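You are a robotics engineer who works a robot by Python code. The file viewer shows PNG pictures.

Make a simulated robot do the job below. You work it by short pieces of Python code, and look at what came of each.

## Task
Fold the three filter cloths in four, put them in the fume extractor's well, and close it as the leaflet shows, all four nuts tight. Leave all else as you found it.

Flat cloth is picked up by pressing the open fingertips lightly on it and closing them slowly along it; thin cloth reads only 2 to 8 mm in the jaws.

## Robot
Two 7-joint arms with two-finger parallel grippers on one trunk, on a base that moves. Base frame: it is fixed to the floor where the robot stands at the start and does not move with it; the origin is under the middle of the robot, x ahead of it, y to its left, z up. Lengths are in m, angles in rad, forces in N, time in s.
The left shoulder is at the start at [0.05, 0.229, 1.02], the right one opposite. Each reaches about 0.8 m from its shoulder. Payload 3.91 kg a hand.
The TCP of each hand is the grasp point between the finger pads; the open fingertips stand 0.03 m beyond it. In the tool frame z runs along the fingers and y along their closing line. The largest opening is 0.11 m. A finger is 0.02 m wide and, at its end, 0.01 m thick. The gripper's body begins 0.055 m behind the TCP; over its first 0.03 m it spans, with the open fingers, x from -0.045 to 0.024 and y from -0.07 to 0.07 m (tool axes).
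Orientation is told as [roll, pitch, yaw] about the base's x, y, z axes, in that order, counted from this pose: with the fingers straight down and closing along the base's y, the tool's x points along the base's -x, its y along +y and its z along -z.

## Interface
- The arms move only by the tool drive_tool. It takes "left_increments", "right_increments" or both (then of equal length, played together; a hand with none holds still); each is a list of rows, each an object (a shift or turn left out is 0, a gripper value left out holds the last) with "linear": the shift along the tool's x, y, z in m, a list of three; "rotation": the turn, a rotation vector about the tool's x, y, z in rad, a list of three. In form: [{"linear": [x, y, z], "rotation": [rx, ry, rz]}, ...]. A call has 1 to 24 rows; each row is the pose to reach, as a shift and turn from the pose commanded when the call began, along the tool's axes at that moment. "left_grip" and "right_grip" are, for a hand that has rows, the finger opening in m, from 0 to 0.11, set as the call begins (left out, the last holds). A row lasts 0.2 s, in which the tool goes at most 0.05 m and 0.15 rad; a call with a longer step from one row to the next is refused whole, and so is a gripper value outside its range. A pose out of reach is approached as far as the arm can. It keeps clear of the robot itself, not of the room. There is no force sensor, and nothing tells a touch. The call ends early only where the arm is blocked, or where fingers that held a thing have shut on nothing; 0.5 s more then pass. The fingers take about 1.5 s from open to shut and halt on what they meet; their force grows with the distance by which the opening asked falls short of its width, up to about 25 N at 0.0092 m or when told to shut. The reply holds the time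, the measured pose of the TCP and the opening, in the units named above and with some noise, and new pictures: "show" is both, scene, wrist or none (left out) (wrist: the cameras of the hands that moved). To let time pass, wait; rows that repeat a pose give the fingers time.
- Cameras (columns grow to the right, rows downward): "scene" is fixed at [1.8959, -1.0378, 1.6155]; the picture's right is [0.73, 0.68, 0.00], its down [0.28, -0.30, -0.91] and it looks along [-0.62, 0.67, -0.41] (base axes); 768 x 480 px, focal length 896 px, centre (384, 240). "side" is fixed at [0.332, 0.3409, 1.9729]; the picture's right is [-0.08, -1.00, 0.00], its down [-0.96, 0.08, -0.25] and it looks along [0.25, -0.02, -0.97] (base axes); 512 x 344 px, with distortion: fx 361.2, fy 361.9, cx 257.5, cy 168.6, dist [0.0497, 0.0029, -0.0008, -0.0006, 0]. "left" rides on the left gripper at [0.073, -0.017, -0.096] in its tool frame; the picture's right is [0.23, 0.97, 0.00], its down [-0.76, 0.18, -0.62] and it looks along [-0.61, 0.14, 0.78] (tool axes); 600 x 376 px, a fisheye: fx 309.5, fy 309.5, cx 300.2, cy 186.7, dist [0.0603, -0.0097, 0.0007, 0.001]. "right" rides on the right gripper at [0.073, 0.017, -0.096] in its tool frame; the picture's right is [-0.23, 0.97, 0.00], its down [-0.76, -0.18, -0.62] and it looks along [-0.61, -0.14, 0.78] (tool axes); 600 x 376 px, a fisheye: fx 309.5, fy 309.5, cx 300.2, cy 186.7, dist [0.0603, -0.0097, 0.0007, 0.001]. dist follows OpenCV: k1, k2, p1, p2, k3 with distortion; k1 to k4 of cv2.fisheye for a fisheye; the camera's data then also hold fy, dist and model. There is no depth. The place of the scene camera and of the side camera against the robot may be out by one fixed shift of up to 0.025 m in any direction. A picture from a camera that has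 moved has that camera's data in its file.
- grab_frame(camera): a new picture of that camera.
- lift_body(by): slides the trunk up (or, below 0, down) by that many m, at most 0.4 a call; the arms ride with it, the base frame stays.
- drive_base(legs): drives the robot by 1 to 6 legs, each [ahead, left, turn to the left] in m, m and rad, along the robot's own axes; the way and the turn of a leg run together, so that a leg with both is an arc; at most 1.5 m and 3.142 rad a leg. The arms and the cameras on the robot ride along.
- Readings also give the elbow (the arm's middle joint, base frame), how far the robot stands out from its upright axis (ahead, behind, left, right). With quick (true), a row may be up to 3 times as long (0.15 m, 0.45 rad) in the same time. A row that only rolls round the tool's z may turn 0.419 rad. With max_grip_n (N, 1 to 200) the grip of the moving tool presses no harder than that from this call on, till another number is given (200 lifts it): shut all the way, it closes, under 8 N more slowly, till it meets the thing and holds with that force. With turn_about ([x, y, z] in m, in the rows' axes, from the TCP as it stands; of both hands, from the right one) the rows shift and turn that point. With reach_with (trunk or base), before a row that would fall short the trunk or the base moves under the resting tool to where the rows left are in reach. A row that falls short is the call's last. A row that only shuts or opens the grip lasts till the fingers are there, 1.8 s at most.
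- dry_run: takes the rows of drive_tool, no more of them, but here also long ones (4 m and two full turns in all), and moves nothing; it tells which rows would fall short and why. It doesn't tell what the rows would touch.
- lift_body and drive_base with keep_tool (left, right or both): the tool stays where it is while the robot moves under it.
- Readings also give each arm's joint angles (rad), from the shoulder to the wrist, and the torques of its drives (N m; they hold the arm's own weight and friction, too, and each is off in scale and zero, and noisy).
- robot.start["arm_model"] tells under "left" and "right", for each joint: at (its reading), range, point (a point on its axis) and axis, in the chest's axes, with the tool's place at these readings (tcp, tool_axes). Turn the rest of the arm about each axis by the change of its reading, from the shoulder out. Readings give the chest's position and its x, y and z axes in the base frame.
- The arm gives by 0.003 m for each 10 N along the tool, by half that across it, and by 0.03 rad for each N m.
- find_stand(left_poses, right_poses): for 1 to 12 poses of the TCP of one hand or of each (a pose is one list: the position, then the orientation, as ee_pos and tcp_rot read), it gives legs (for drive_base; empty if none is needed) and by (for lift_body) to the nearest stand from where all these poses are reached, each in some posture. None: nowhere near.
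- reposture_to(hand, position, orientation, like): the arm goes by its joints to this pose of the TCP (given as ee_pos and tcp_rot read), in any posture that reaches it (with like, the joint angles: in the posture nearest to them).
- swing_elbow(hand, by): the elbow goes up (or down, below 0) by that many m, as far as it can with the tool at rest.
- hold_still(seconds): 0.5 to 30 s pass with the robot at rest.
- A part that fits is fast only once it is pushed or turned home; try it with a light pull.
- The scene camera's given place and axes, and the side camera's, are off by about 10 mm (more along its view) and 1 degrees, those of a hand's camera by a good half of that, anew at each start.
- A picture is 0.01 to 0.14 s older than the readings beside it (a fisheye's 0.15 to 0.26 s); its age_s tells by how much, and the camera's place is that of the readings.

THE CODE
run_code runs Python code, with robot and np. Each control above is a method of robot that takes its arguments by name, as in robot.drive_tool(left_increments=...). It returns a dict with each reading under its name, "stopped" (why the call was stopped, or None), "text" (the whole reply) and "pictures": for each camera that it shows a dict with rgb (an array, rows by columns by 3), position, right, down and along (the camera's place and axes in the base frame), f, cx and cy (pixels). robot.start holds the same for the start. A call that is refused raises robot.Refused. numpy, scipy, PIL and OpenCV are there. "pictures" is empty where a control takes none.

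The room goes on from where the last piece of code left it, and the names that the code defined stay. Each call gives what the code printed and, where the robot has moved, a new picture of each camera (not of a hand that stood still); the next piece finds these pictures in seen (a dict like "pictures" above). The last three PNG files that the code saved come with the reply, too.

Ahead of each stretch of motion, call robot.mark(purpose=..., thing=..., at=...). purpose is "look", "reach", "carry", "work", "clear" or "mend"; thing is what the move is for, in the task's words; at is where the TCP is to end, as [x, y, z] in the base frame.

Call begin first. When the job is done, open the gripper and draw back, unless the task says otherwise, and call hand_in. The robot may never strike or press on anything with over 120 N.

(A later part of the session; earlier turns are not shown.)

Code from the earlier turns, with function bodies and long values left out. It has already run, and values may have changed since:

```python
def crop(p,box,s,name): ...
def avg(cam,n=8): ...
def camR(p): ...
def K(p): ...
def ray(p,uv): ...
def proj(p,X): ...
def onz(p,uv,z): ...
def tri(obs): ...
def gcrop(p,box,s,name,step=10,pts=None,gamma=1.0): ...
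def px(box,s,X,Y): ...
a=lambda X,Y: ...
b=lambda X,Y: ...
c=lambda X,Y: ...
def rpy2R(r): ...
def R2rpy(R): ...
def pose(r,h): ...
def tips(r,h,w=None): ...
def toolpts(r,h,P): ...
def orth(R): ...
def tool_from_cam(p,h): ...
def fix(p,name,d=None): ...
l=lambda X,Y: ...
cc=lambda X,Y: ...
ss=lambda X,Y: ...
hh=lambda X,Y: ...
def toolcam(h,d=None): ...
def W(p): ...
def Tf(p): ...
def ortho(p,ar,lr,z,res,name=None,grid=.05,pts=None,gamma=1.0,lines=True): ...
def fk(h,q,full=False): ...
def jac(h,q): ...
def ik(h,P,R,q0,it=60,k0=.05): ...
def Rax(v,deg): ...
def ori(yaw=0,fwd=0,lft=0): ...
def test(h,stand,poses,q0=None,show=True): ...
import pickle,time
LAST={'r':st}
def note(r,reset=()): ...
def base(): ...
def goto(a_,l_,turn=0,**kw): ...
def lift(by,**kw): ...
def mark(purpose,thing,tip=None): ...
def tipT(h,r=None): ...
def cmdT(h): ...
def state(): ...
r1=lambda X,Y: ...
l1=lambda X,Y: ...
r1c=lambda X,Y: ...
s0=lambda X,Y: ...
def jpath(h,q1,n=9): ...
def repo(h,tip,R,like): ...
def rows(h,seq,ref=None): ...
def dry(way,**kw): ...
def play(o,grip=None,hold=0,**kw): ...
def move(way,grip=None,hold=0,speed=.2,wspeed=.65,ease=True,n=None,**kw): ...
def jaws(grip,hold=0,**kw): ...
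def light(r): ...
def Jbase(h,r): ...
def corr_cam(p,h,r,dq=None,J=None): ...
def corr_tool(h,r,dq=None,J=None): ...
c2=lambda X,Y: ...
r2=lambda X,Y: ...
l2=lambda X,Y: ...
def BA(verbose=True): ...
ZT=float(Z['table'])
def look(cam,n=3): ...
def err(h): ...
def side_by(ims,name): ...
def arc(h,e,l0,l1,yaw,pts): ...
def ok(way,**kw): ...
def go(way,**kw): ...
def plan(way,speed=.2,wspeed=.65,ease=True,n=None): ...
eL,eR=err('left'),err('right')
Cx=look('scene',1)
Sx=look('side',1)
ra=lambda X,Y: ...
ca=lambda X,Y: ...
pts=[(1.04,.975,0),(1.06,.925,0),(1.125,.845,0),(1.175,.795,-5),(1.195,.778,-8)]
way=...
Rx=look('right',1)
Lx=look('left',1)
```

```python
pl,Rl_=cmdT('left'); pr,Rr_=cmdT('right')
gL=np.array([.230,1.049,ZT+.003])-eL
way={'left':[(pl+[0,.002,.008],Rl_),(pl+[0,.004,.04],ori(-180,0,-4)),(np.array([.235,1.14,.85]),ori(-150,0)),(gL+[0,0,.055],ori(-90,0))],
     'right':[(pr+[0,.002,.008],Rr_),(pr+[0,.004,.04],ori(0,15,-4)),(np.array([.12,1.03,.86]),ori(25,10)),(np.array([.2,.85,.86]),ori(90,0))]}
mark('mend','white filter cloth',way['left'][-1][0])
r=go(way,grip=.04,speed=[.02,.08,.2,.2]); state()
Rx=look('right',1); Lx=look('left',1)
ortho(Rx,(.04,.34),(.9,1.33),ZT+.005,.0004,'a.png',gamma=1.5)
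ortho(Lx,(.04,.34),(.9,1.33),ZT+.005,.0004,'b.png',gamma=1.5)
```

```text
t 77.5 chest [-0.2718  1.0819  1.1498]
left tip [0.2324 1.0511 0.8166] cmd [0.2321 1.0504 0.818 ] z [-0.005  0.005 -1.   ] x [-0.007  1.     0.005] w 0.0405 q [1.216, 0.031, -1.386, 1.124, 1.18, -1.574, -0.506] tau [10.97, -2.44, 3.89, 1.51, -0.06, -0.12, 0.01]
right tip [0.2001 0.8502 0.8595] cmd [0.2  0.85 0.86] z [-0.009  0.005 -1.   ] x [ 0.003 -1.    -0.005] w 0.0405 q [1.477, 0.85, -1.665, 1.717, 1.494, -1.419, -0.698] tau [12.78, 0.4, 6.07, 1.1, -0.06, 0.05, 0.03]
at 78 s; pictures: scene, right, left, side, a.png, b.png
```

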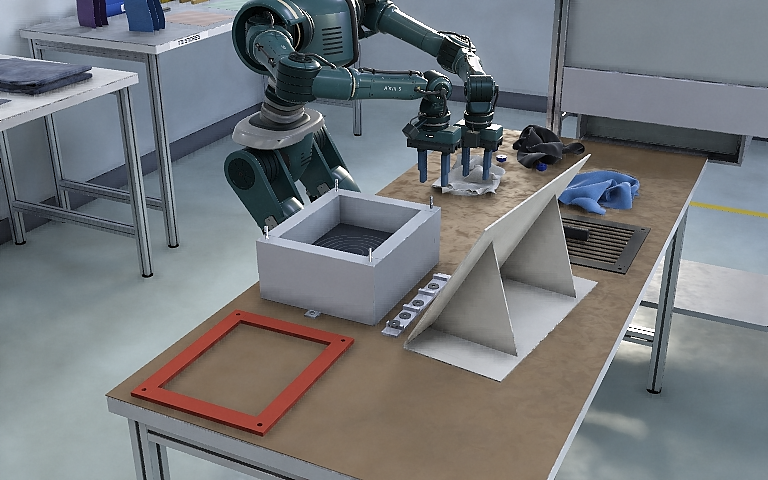

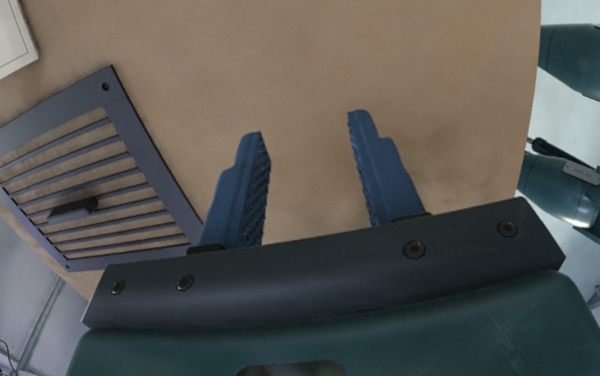

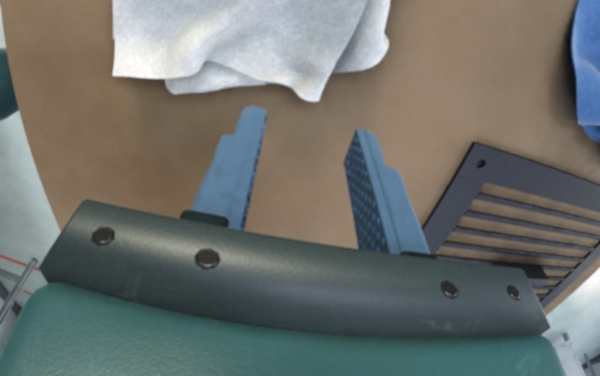

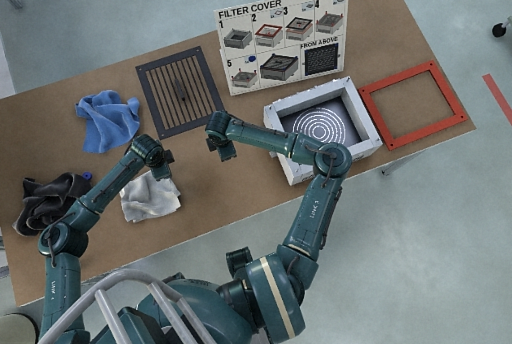

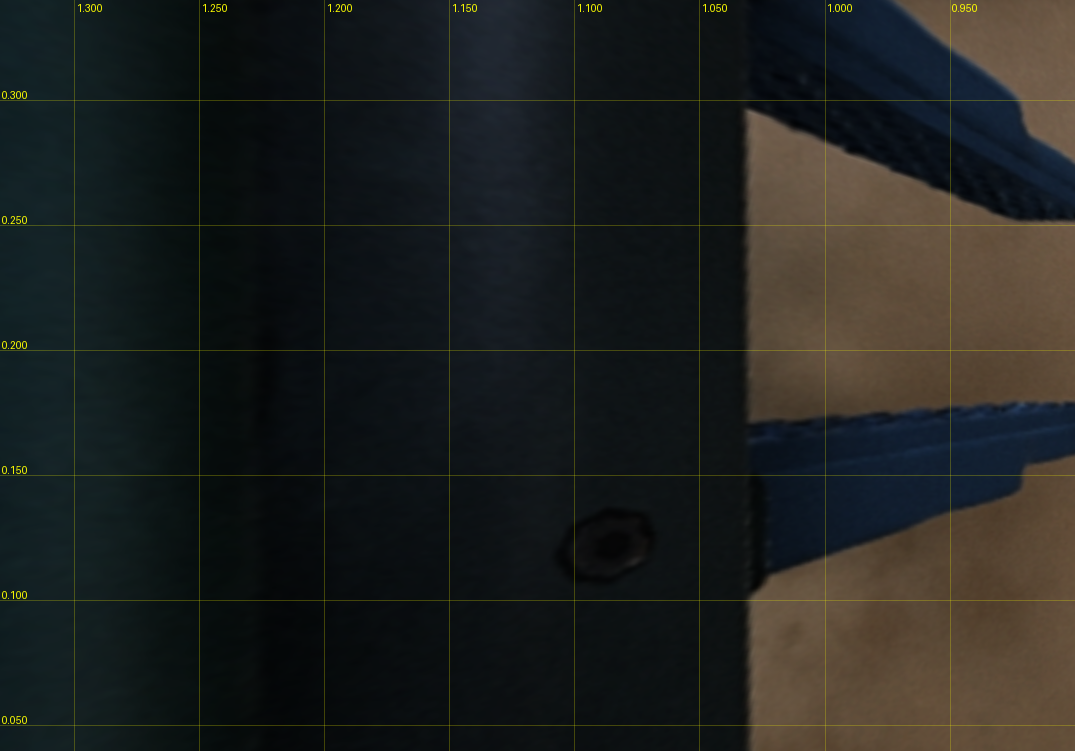

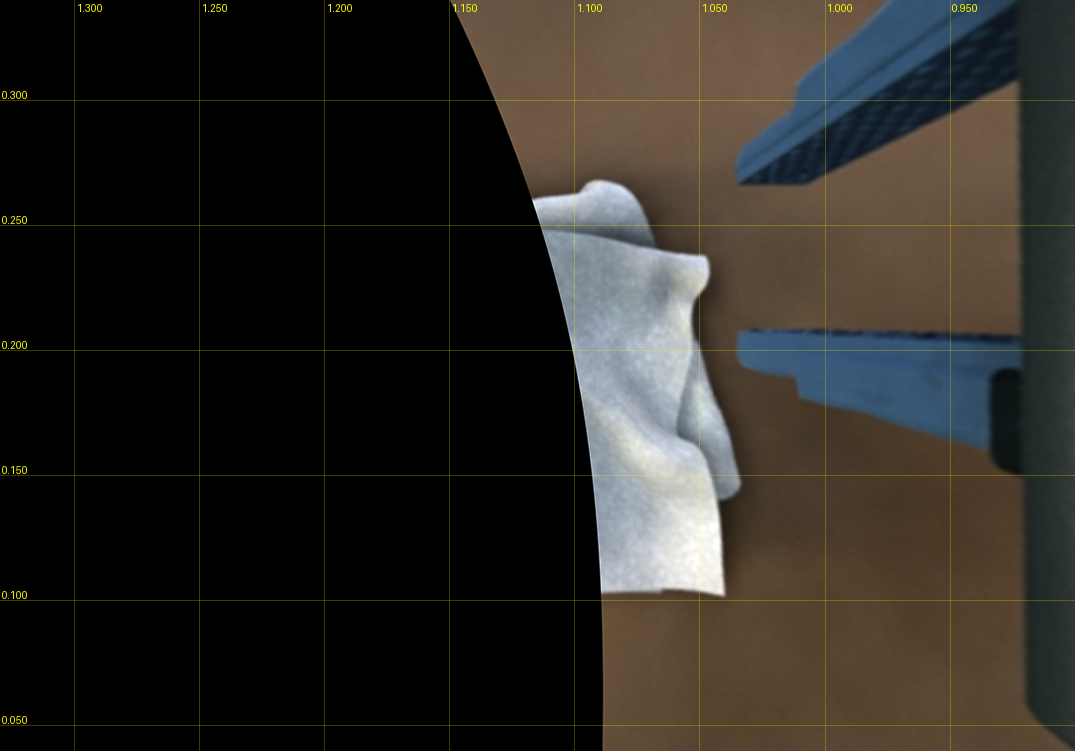

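```python
Sx=look('side',3); Cx=look('scene',3)
gcrop(Sx,(110,160,190,230),10,'t1.jpg',gamma=1.5); gcrop(Lx,(260,0,420,140),5,'t2.jpg',step=20,gamma=1.5); side_by(['t1.jpg','t2.jpg'],'a.png')
gcrop(Cx,(430,155,515,205),14,'b.png')
```

```text
at 78 s; pictures: a.png, b.png
```

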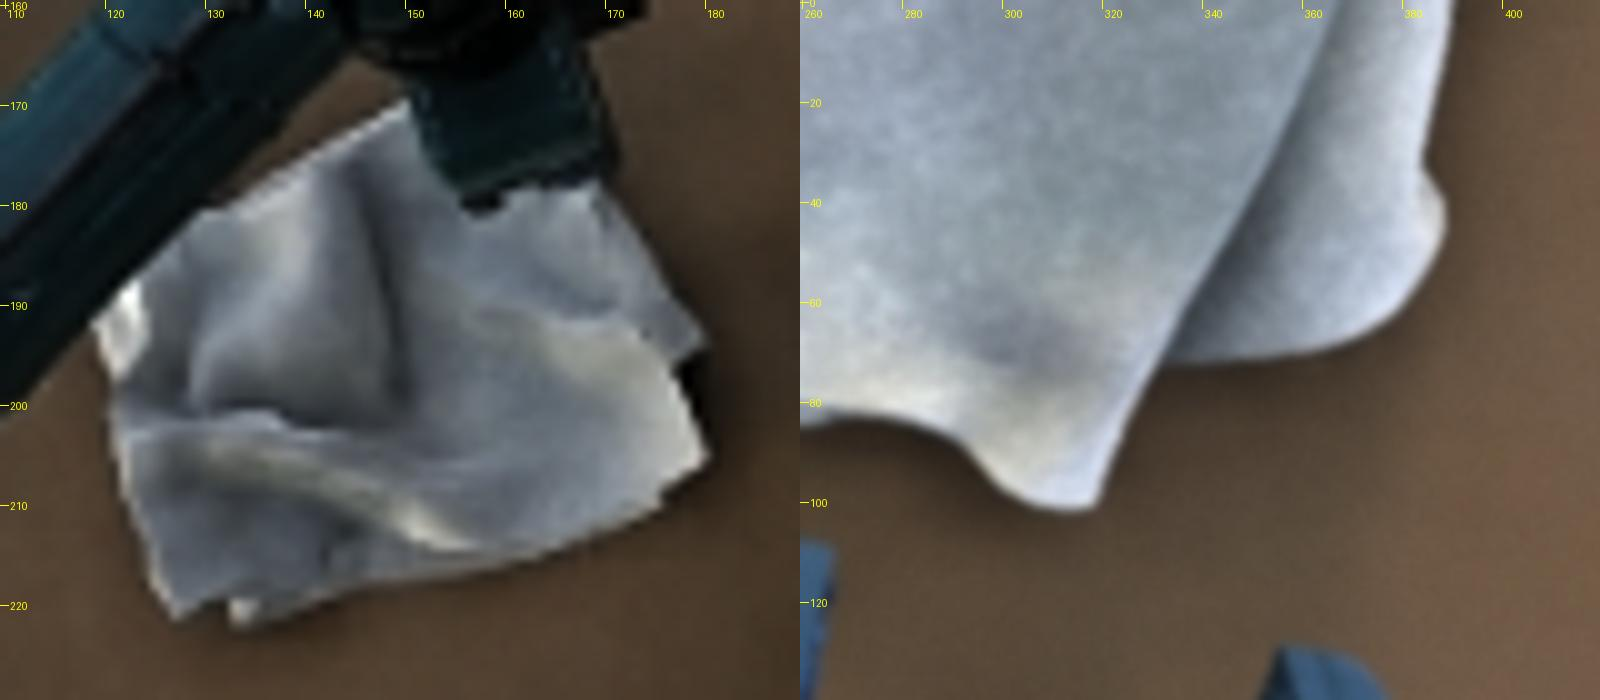

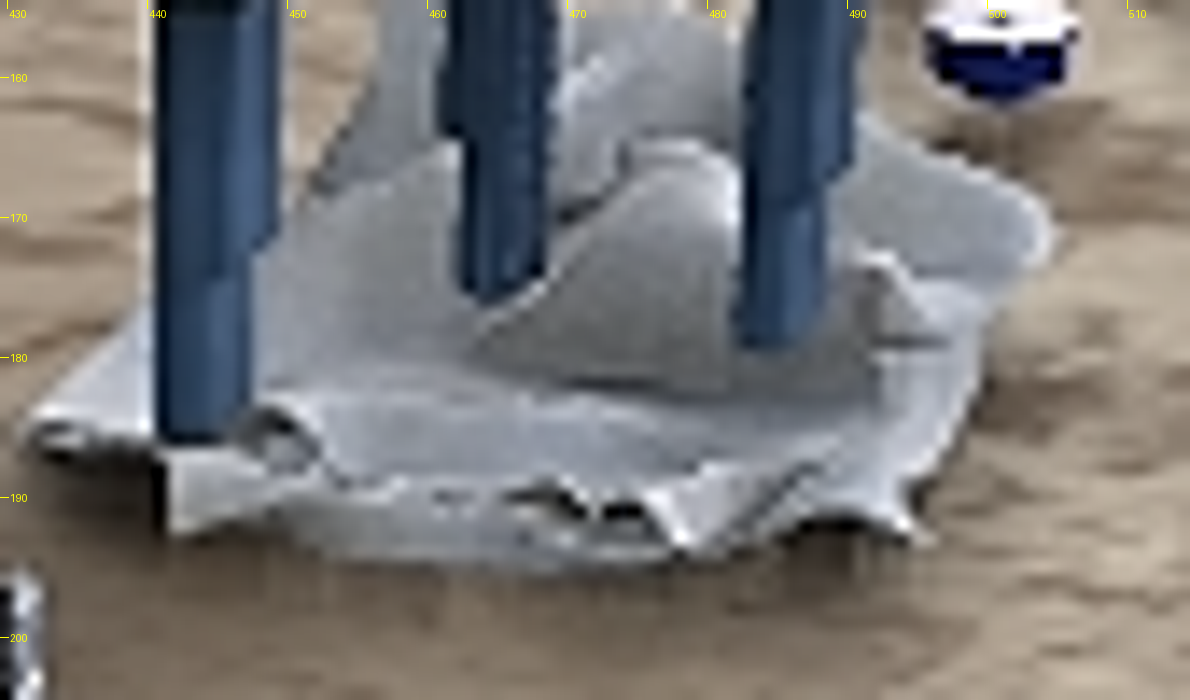

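```python
cb=lambda X,Y:px((430,155),14,X,Y)
for uv in (cb(690,550),cb(640,495),cb(720,470)):
    X,e=tri([(Lx,(318,101)),(Cx,uv)]); print(Tf(X),e)
X,e=tri([(Lx,(380,60)),(Cx,cb(925,540))]); print(Tf(X),e)
print([proj(Cx,onz(Lx,(318,101),z)).round(1) for z in(.76,.77,.78,.79)],[Tf(onz(Lx,(318,101),z)).round(3) for z in(.76,.77,.78,.79)])
```

```text
[0.2385 1.0506 0.7698] [0.0017, 0.0017]
[0.233  1.0525 0.7783] [0.0029, 0.0029]
[0.2389 1.0566 0.7828] [0.0039, 0.0039]
[0.2688 1.0836 0.7643] [0.0029, 0.0029]
[array([477.2, 198.1]), array([477.4, 193.6]), array([477.6, 189.2]), array([477.9, 184.7])] [array([0.238, 1.046, 0.76 ]), array([0.237, 1.05 , 0.77 ]), array([0.236, 1.054, 0.78 ]), array([0.234, 1.058, 0.79 ])]
at 78 s; pictures: none, as the robot has not moved
```

```python
eL=err('left'); eR=err('right')
gL=np.array([.233,1.060,ZT+.0035])-eL
r=go({'left':[(gL+[0,0,.025],ori(-90,-2)),(gL,ori(-90,-2))]},speed=[.12,.06])
r=jaws({'left':0}); state()
```

```text
t 79.8 chest [-0.273   1.0823  1.1502]
left tip [0.2339 1.0611 0.7675] cmd [0.2351 1.0613 0.7633] z [-0.044 -0.    -0.999] x [-0.003  1.     0.   ] w 0.0042 q [1.159, 0.017, -1.429, 1.004, 1.189, -1.484, -0.593] tau [8.98, -1.16, 2.03, 0.08, -0.65, 1.19, -0.07]
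right tip [0.1993 0.8503 0.8596] cmd [0.2  0.85 0.86] z [-0.005  0.004 -1.   ] x [ 0.001 -1.    -0.004] w 0.0405 q [1.475, 0.85, -1.665, 1.719, 1.491, -1.417, -0.693] tau [12.61, 0.53, 6.2, 0.74, -0.01, 0.0, -0.02]
at 80 s; pictures: scene, left, side
```

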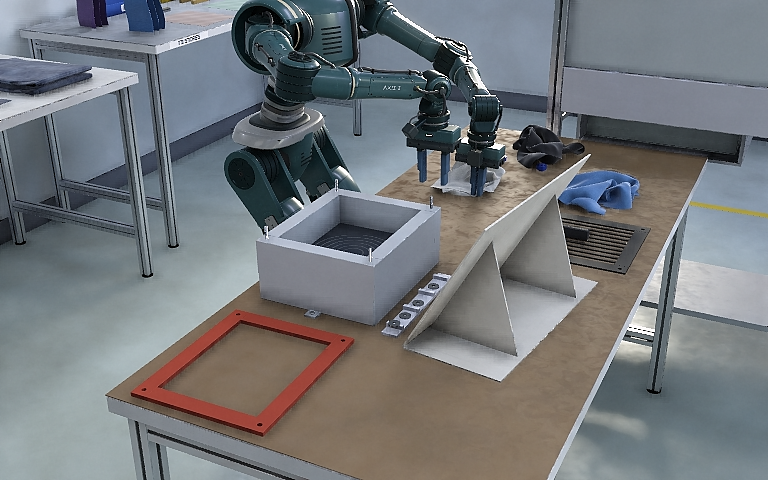

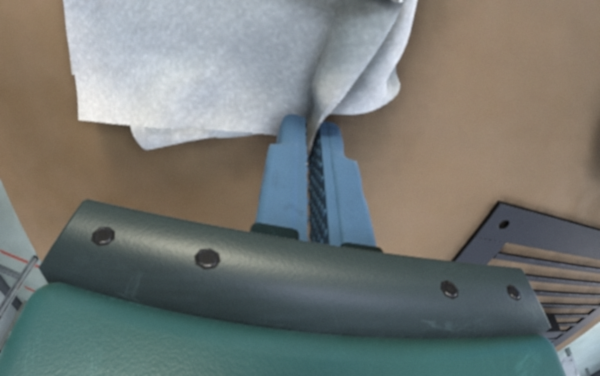

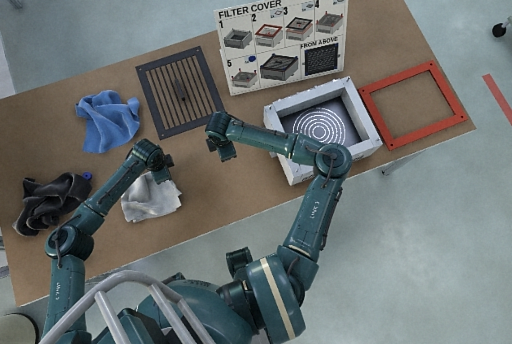

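```python
pl,Rl_=cmdT('left')
way={'left':[(pl+[0,.005,.04],ori(-90,0)),(np.array([.19,1.12,.87]),ori(-125,0)),(np.array([.175,1.22,.90]),ori(-170,0)),(np.array([.20,1.30,.90]),ori(-205,0))],
     'right':[(np.array([.2,.85,.86]),ori(90,0)),(np.array([.205,.87,.86]),ori(90,0)),(np.array([.23,.95,.855]),ori(90,0)),(np.array([.255,1.03,.84]),ori(90,0))]}
r=go(way,speed=.12); state()
Rx=look('right',1); Sx=look('side',1); Cx=look('scene',1)
ortho(Rx,(.04,.34),(.9,1.33),ZT+.005,.0004,'a.png',gamma=1.5)
gcrop(Cx,(420,90,540,210),8,'b.png')
```

```text
t 84.1 chest [-0.2718  1.082   1.1492]
left tip [0.2004 1.3002 0.9002] cmd [0.2 1.3 0.9] z [ 0.002  0.004 -1.   ] x [ 0.907 -0.422 -0.   ] w 0.0027 q [1.349, 0.812, -1.367, 1.742, 1.424, -1.639, -2.669] tau [9.74, 0.88, 4.44, 0.51, -0.12, -0.03, -0.01]
right tip [0.2547 1.0301 0.8394] cmd [0.255 1.03  0.84 ] z [-0.004  0.002 -1.   ] x [ 0.001 -1.    -0.002] w 0.0405 q [1.44, 0.269, -1.658, 1.26, 1.491, -1.415, -0.567] tau [15.65, -0.17, 5.81, 0.97, -0.09, 0.05, 0.02]
at 84 s; pictures: scene, right, left, side, a.png, b.png
```

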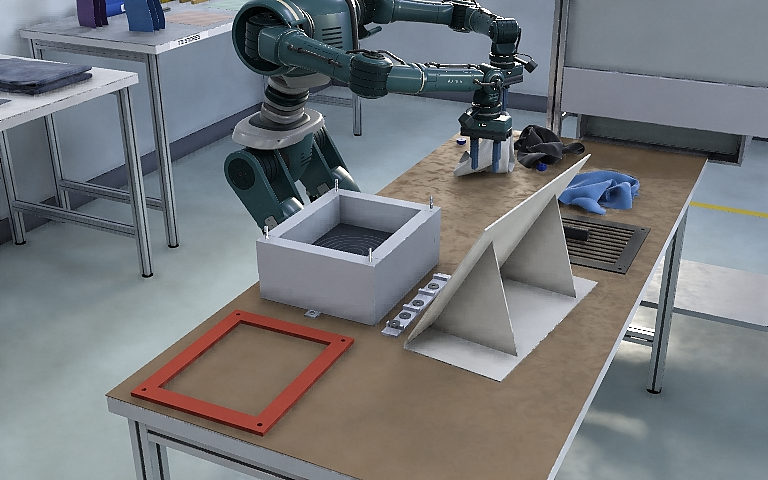

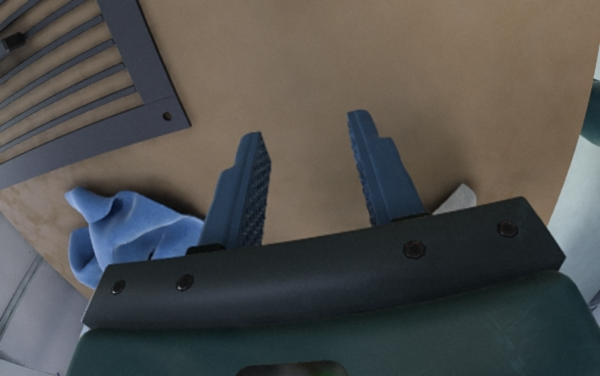

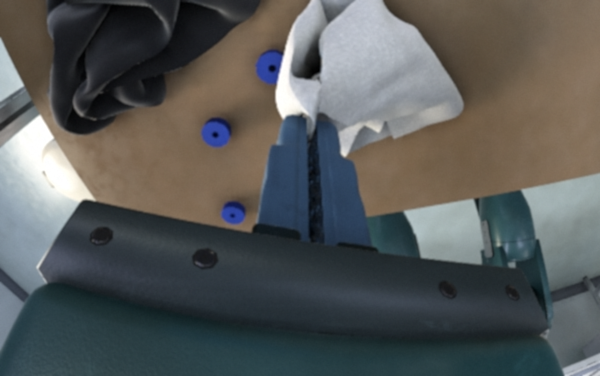

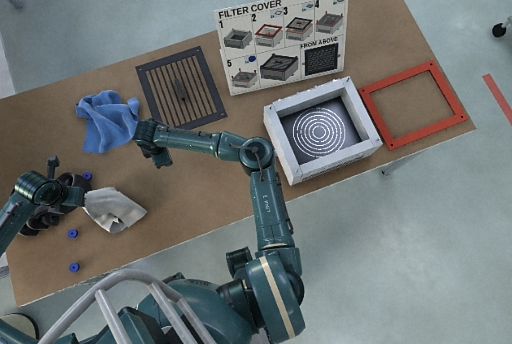

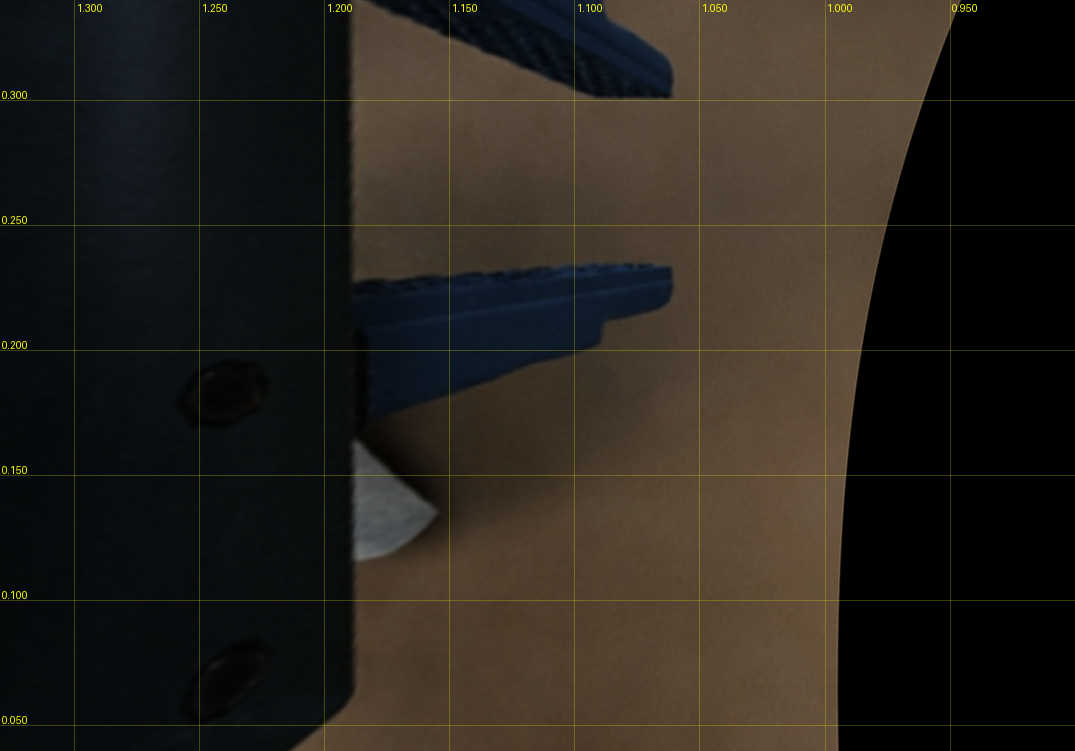

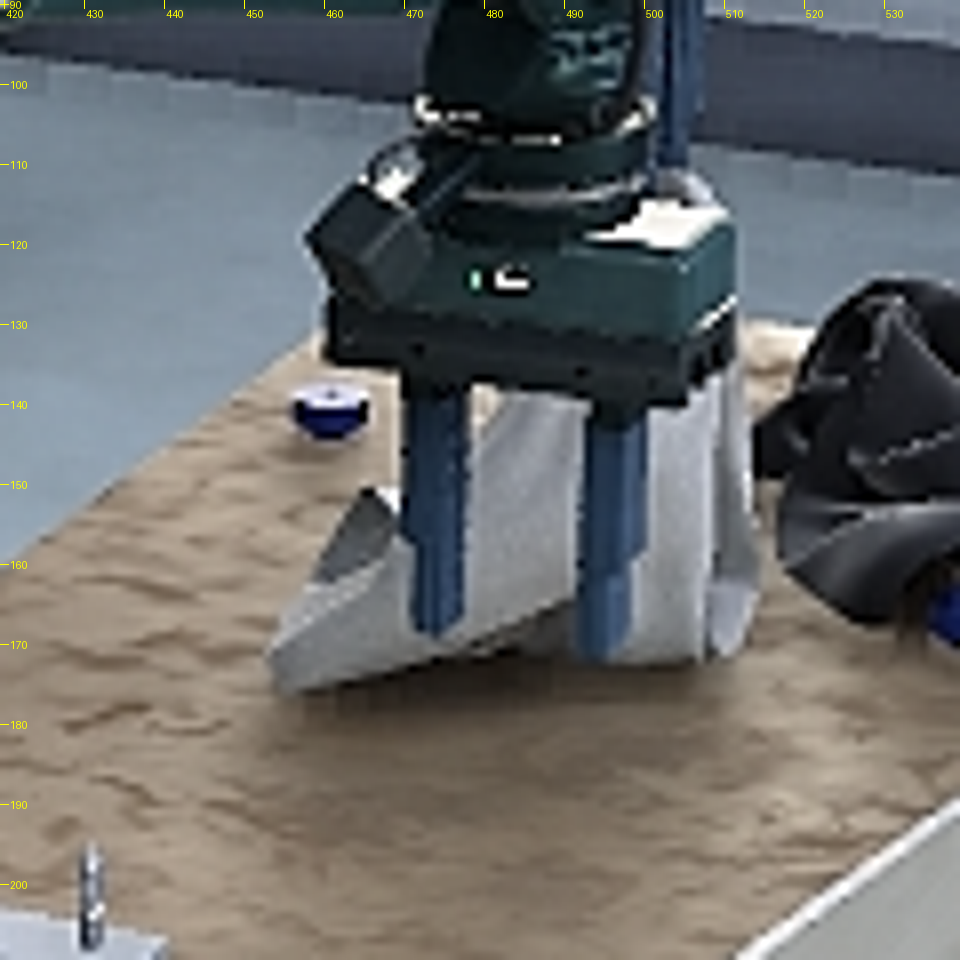

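```python
Lx=look('left',2)
gcrop(Lx,(250,0,490,180),6,'a.png',step=20,gamma=1.3)
gcrop(look('side',4),(60,165,160,245),12,'b.png',step=10,gamma=1.3)
```

```text
at 84 s; pictures: a.png, b.png
```

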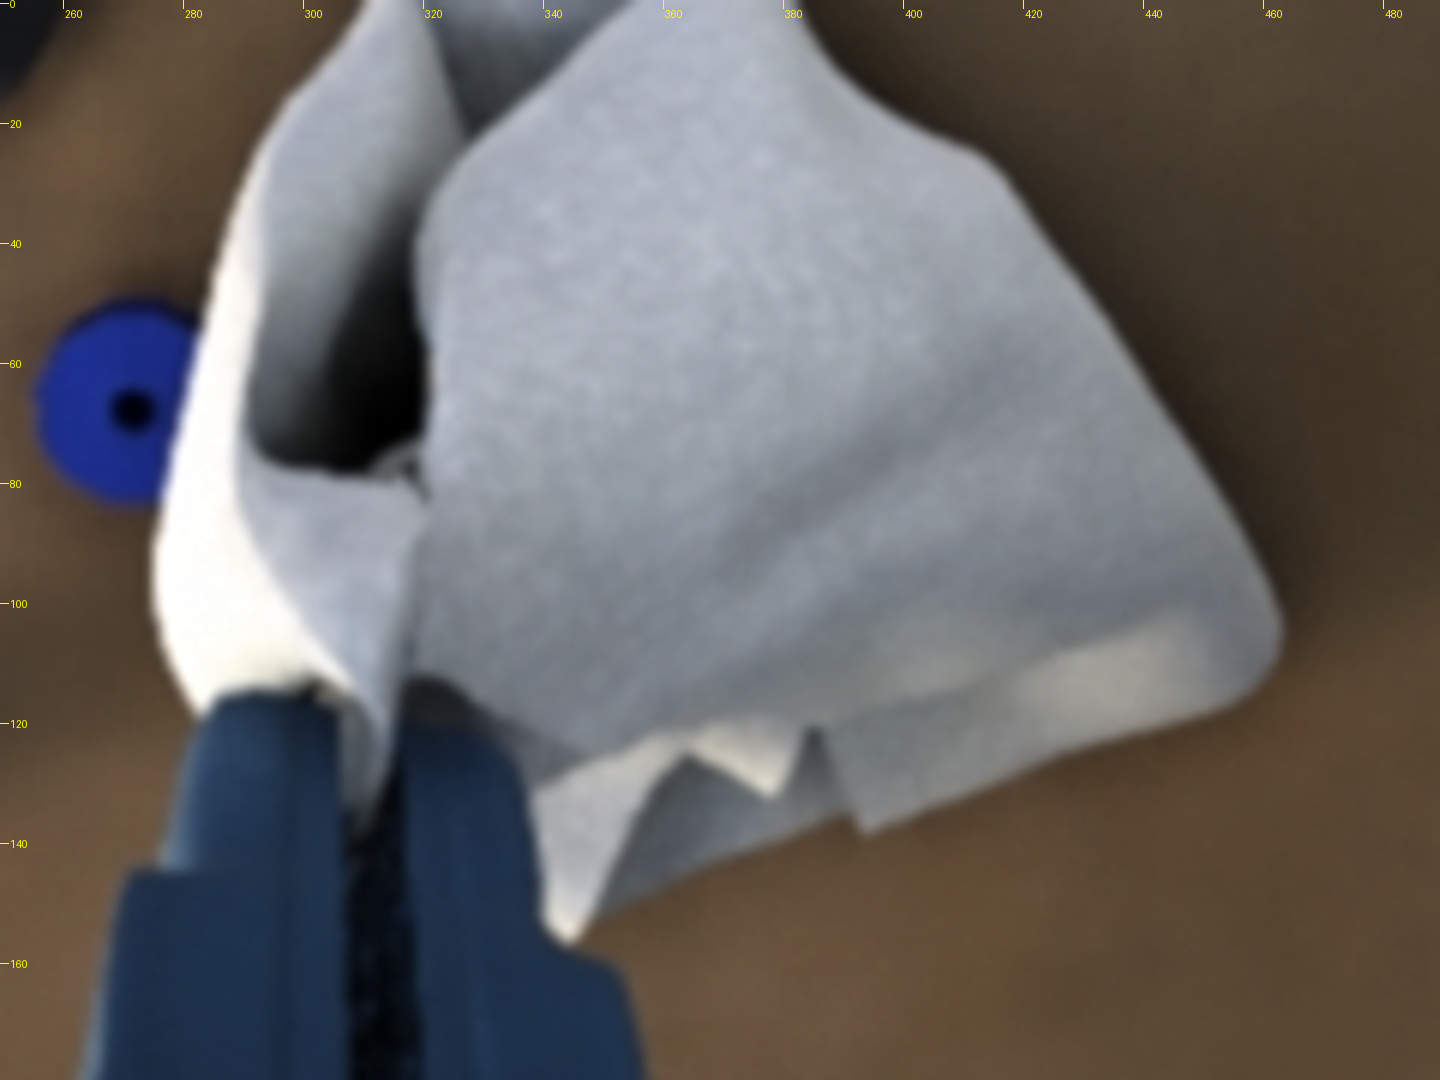

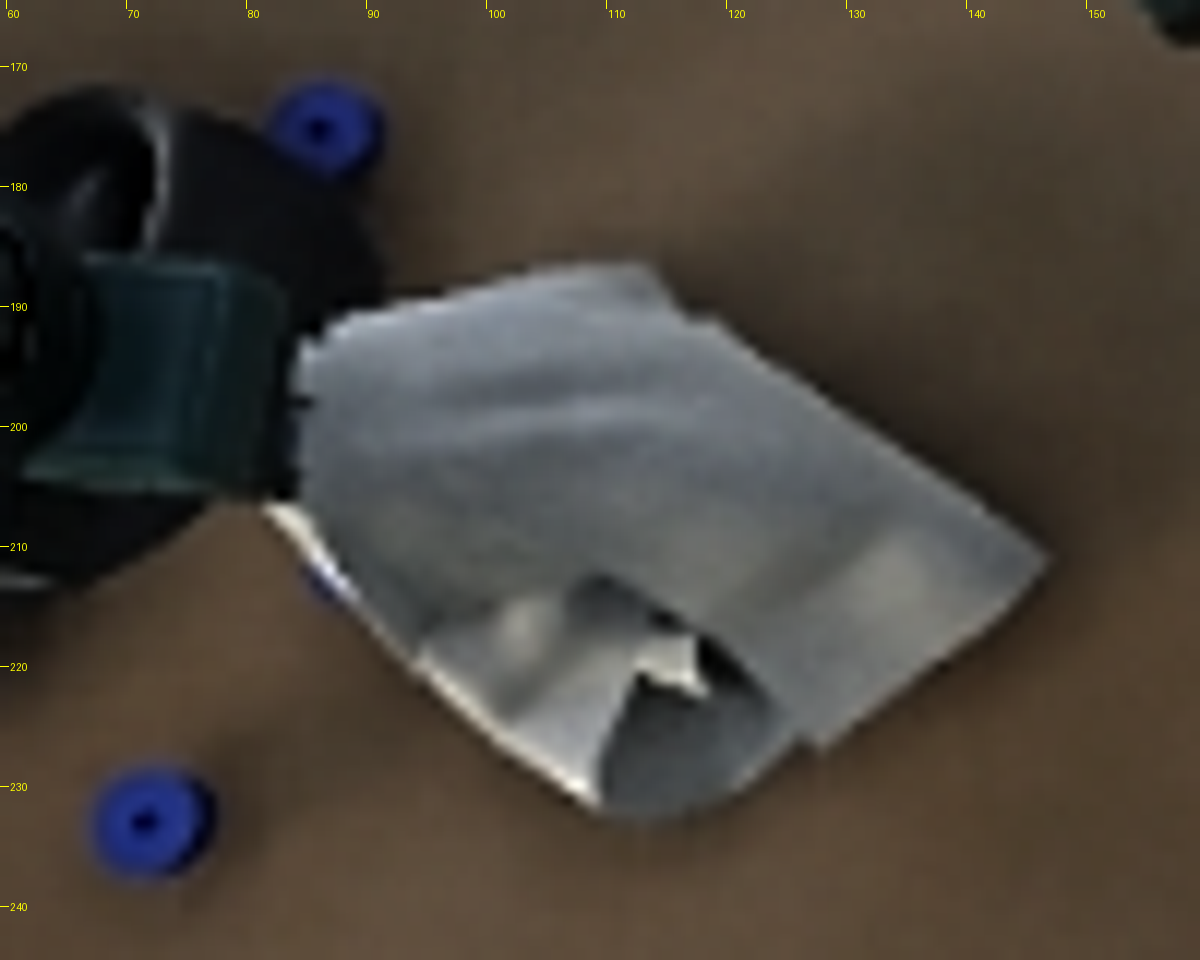

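```python
way={'left':[(np.array([.20,1.27,1.02]),ori(-190,0)),(np.array([.21,1.20,1.17]),ori(-160,15))],
     'right':[(np.array([.24,.98,.87]),ori(90,0,15)),(np.array([.21,.94,.90]),ori(90,0,40))]}
mark('mend','white filter cloth',way['left'][-1][0])
r=go(way,speed=.18); state()
Cx=look('scene',1); gcrop(Cx,(410,0,560,200),5.5,'b.png')
```

```text
t 86.8 chest [-0.2717  1.0821  1.1492]
left tip [0.2115 1.1998 1.1698] cmd [0.21 1.2  1.17] z [ 0.253  0.006 -0.967] x [0.907 0.345 0.24 ] w 0.0027 q [2.03, 0.518, -1.44, 1.578, 1.749, -1.803, -1.698] tau [9.51, -0.23, 4.67, -1.28, -0.16, 0.22, -0.09]
right tip [0.2107 0.9401 0.8998] cmd [0.21 0.94 0.9 ] z [-0.001  0.643 -0.766] x [-0.007 -0.766 -0.643] w 0.0405 q [1.218, 0.923, -1.342, 1.653, 1.934, -1.107, -1.004] tau [12.78, 1.93, 6.26, 1.46, 0.42, 0.22, 0.02]
at 87 s; pictures: scene, right, left, side, b.png
```

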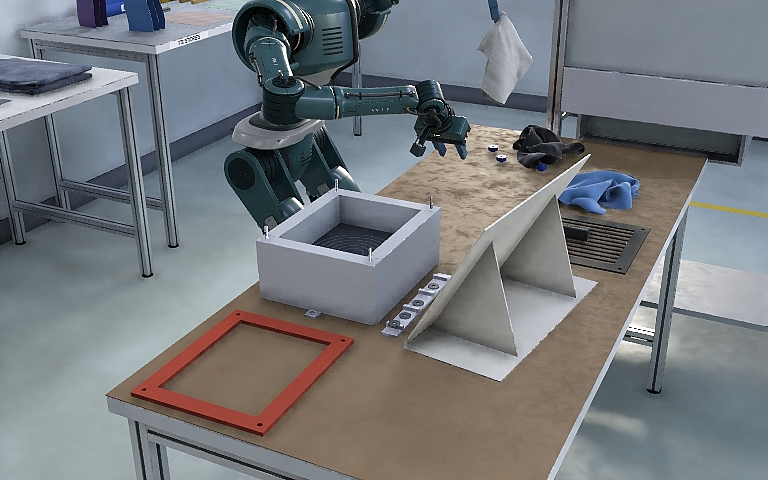

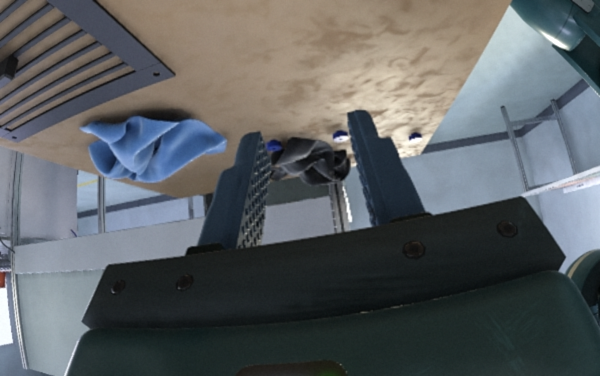

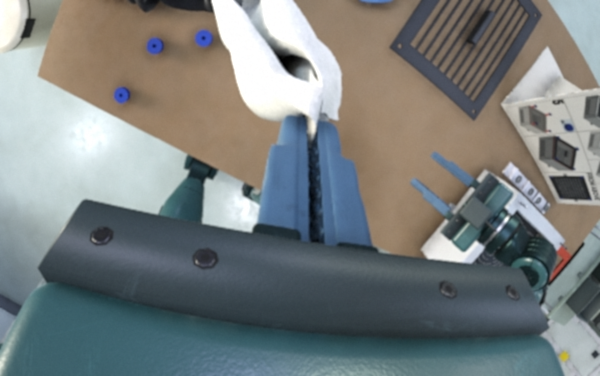

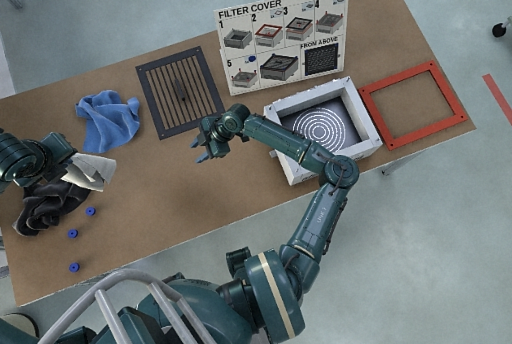

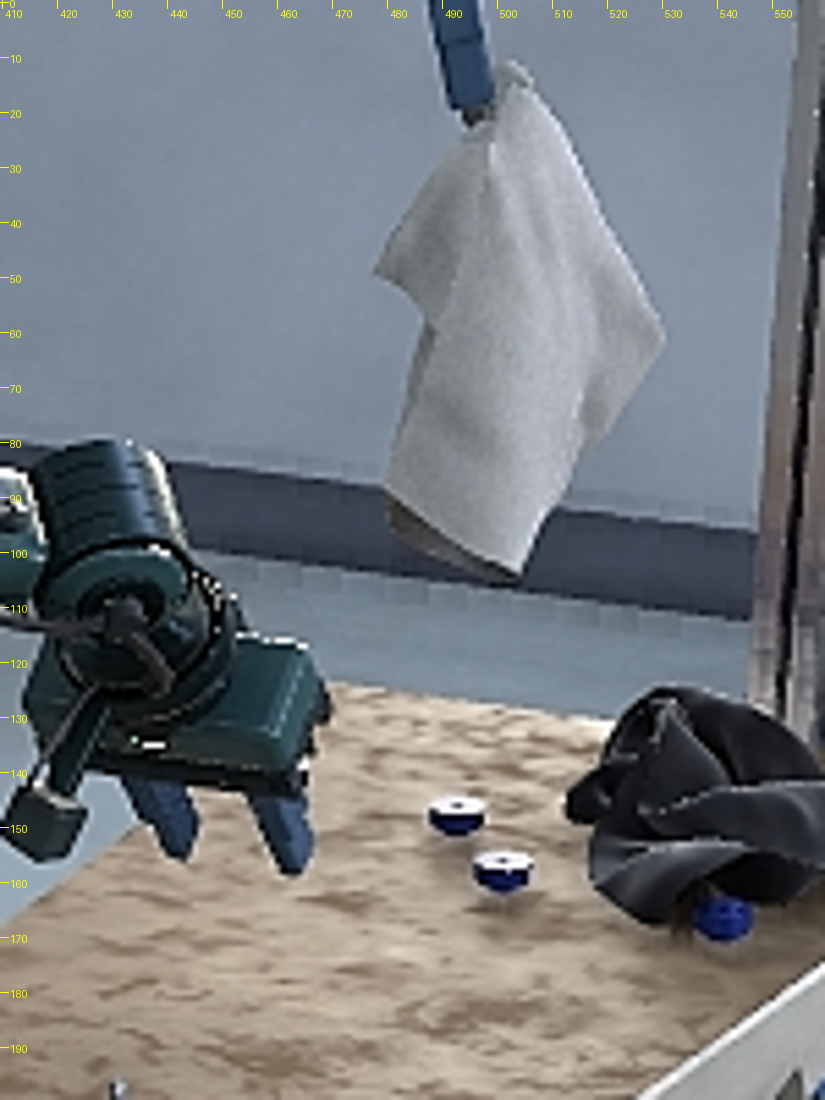

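```python
time.sleep(2)
Cx=look('scene',1); Sx=look('side',1); Lx=look('left',1)
gcrop(Cx,(465,0,545,110),9,'t1.jpg'); gcrop(Sx,(50,135,130,205),10,'t2.jpg',gamma=1.4); side_by(['t1.jpg','t2.jpg'],'a.png')
gcrop(Lx,(190,0,390,170),6,'b.png',step=20,gamma=2.5)
```

```text
at 89 s; pictures: a.png, b.png
```

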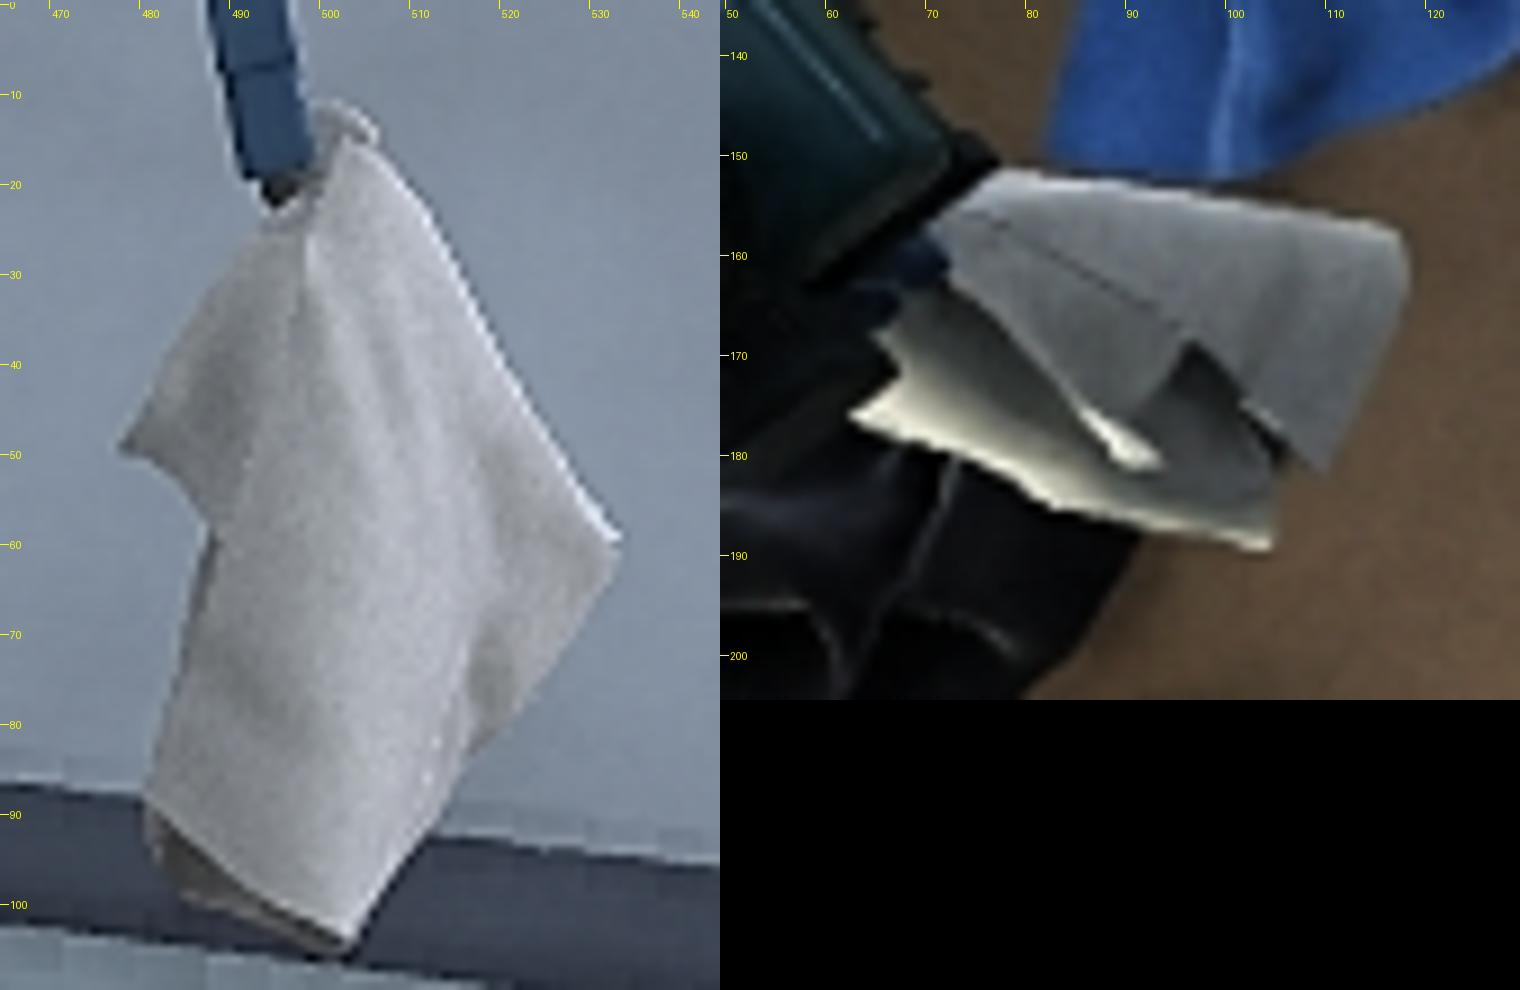

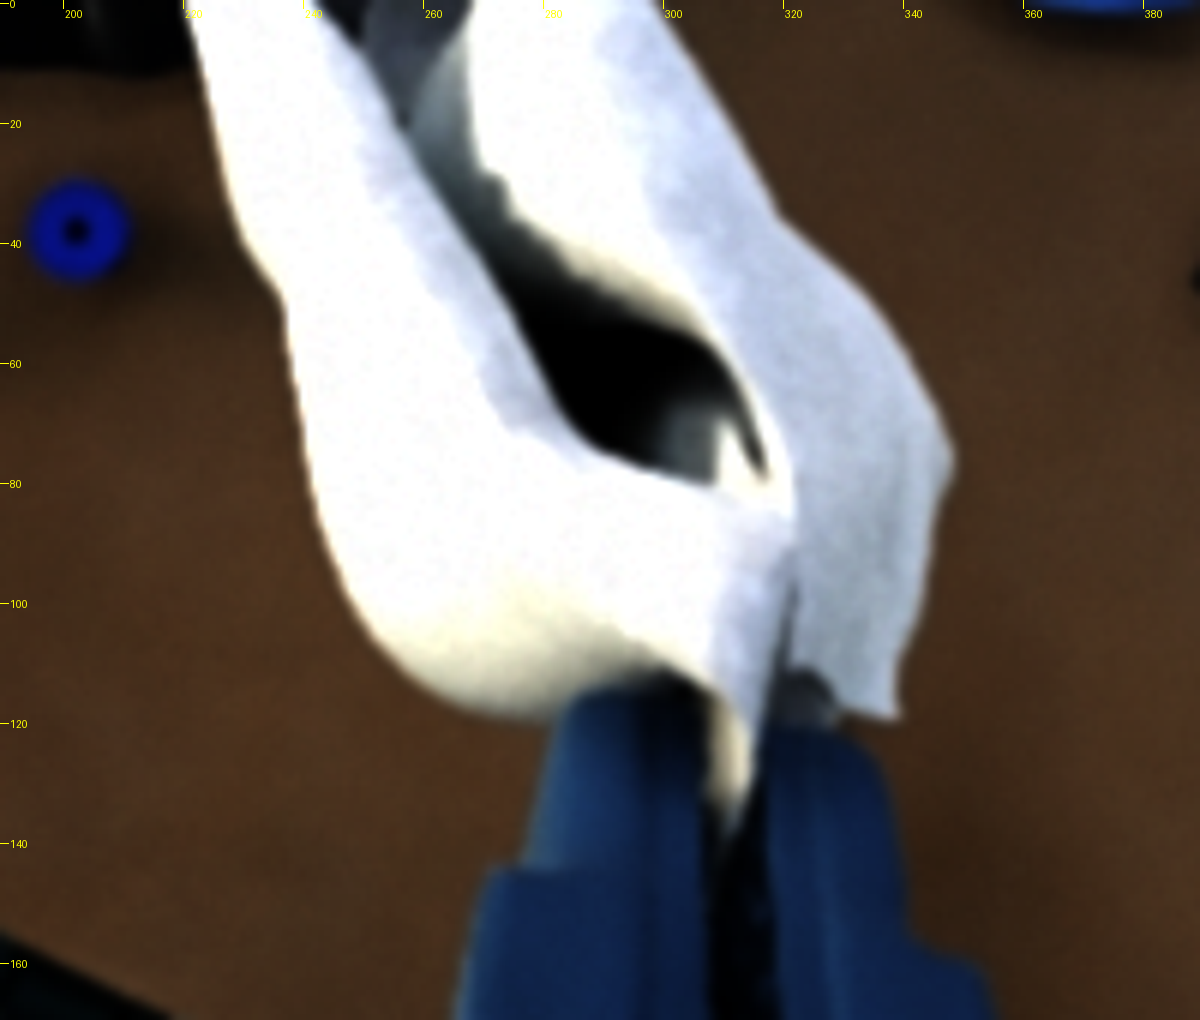

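```python
sc={'A':(477.7,49),'B':(533,59.5),'C':(480.5,88),'D':(503,104),'E':(485,99)}
sd={'a':(62.5,176),'b':(93,181),'c':(104,189),'d':(109.5,181),'e':(118,161),'f':(65,168),'g':(77,152),'h':(96.5,168)}
def match(p1,d1,p2,d2,th=.007):
    for k,u in d1.items():
        for m,v in d2.items():
            X,e=tri([(p1,u),(p2,v)])
            if e[0]<th: print(k,m,Tf(X).round(3),e[0])
match(Cx,sc,Sx,sd)
def frame(z,x):
    z=np.array(z,float); z/=np.linalg.norm(z); x=np.array(x,float); x-=z*(x@z); x/=np.linalg.norm(x); return np.array([x,np.cross(z,x),z]).T
stand=Tf(LAST['r']['chest position']); q0=np.array(LAST['r']['right_joint angles'])
for z,x in (([.3,1,0],[0,0,1]),([.3,1,0],[0,0,-1]),([1,1,0],[0,0,1]),([1,1,0],[0,0,-1])):
    print(z,x); test('right',stand,[([.10,1.08,1.08],frame(z,x))],q0)
```

```text
A b [0.175 1.18  1.092] 0.0
A e [0.199 1.108 1.107] 0.0032
C c [0.181 1.194 0.992] 0.0005
C d [0.192 1.171 1.   ] 0.0019
D b [0.23  1.231 0.947] 0.0004
D e [0.255 1.145 0.971] 0.0041
E c [0.191 1.204 0.962] 0.0003
E d [0.202 1.179 0.971] 0.0022
[0.3, 1, 0] [0, 0, 1]
right [0.1  1.08 1.08] err 0.0000 [ 1.15  1.08 -1.4   2.37 -0.15  0.01 -1.7 ] elbow [-0.07  0.59  1.09]
[0.3, 1, 0] [0, 0, -1]
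right [0.1  1.08 1.08] err 0.0000 [ 0.95  1.05 -1.18  2.37  1.67 -0.1  -0.42] elbow [-0.08  0.59  1.06]
[1, 1, 0] [0, 0, 1]
right [0.1  1.08 1.08] err 0.0845 [ 1.16  0.91 -1.55  2.48 -0.34 -0.93 -1.66] elbow [-0.03  0.62  1.07]
[1, 1, 0] [0, 0, -1]
right [0.1  1.08 1.08] err 0.0862 [ 0.41  0.7  -0.84  2.48  0.   -0.83  0.76] elbow [-0.11  0.66  0.93]
at 89 s; pictures: none, as the robot has not moved
```

```python
pl,Rl_=cmdT('left')
zR=np.array([.7,.7,0.]); 
way={'left':[(np.array([.26,1.20,1.15]),Rl_),(np.array([.30,1.20,1.12]),Rl_)],
     'right':[(np.array([.18,1.0,.98]),frame([.4,.8,-.4],[0,0,-1])),(np.array([.18,1.09,1.04]),frame(zR,[0,0,-1]))]}
r=go(way,grip={'right':.05},speed=.15); state(); time.sleep(2)
Rx=look('right',1); gcrop(Rx,(150,0,450,260),4.5,'a.png',step=20,gamma=1.0)
```

```text
t 92.0 chest [-0.2717  1.0821  1.149 ]
left tip [0.3015 1.2002 1.1196] cmd [0.3  1.2  1.12] z [ 0.255  0.003 -0.967] x [0.908 0.343 0.241] w 0.0027 q [1.899, 0.401, -1.494, 1.271, 1.6, -1.691, -1.92] tau [11.71, 0.04, 4.22, -0.85, -0.19, 0.14, -0.02]
right tip [0.1807 1.0903 1.039 ] cmd [0.18 1.09 1.04] z [ 0.707  0.707 -0.003] x [-0.01   0.005 -1.   ] w 0.0504 q [0.438, 0.606, -0.799, 2.314, 0.117, -0.593, 0.641] tau [7.8, 1.03, 3.99, 4.73, -0.39, 0.76, -0.05]
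at 94 s; pictures: scene, right, left, side, a.png
```

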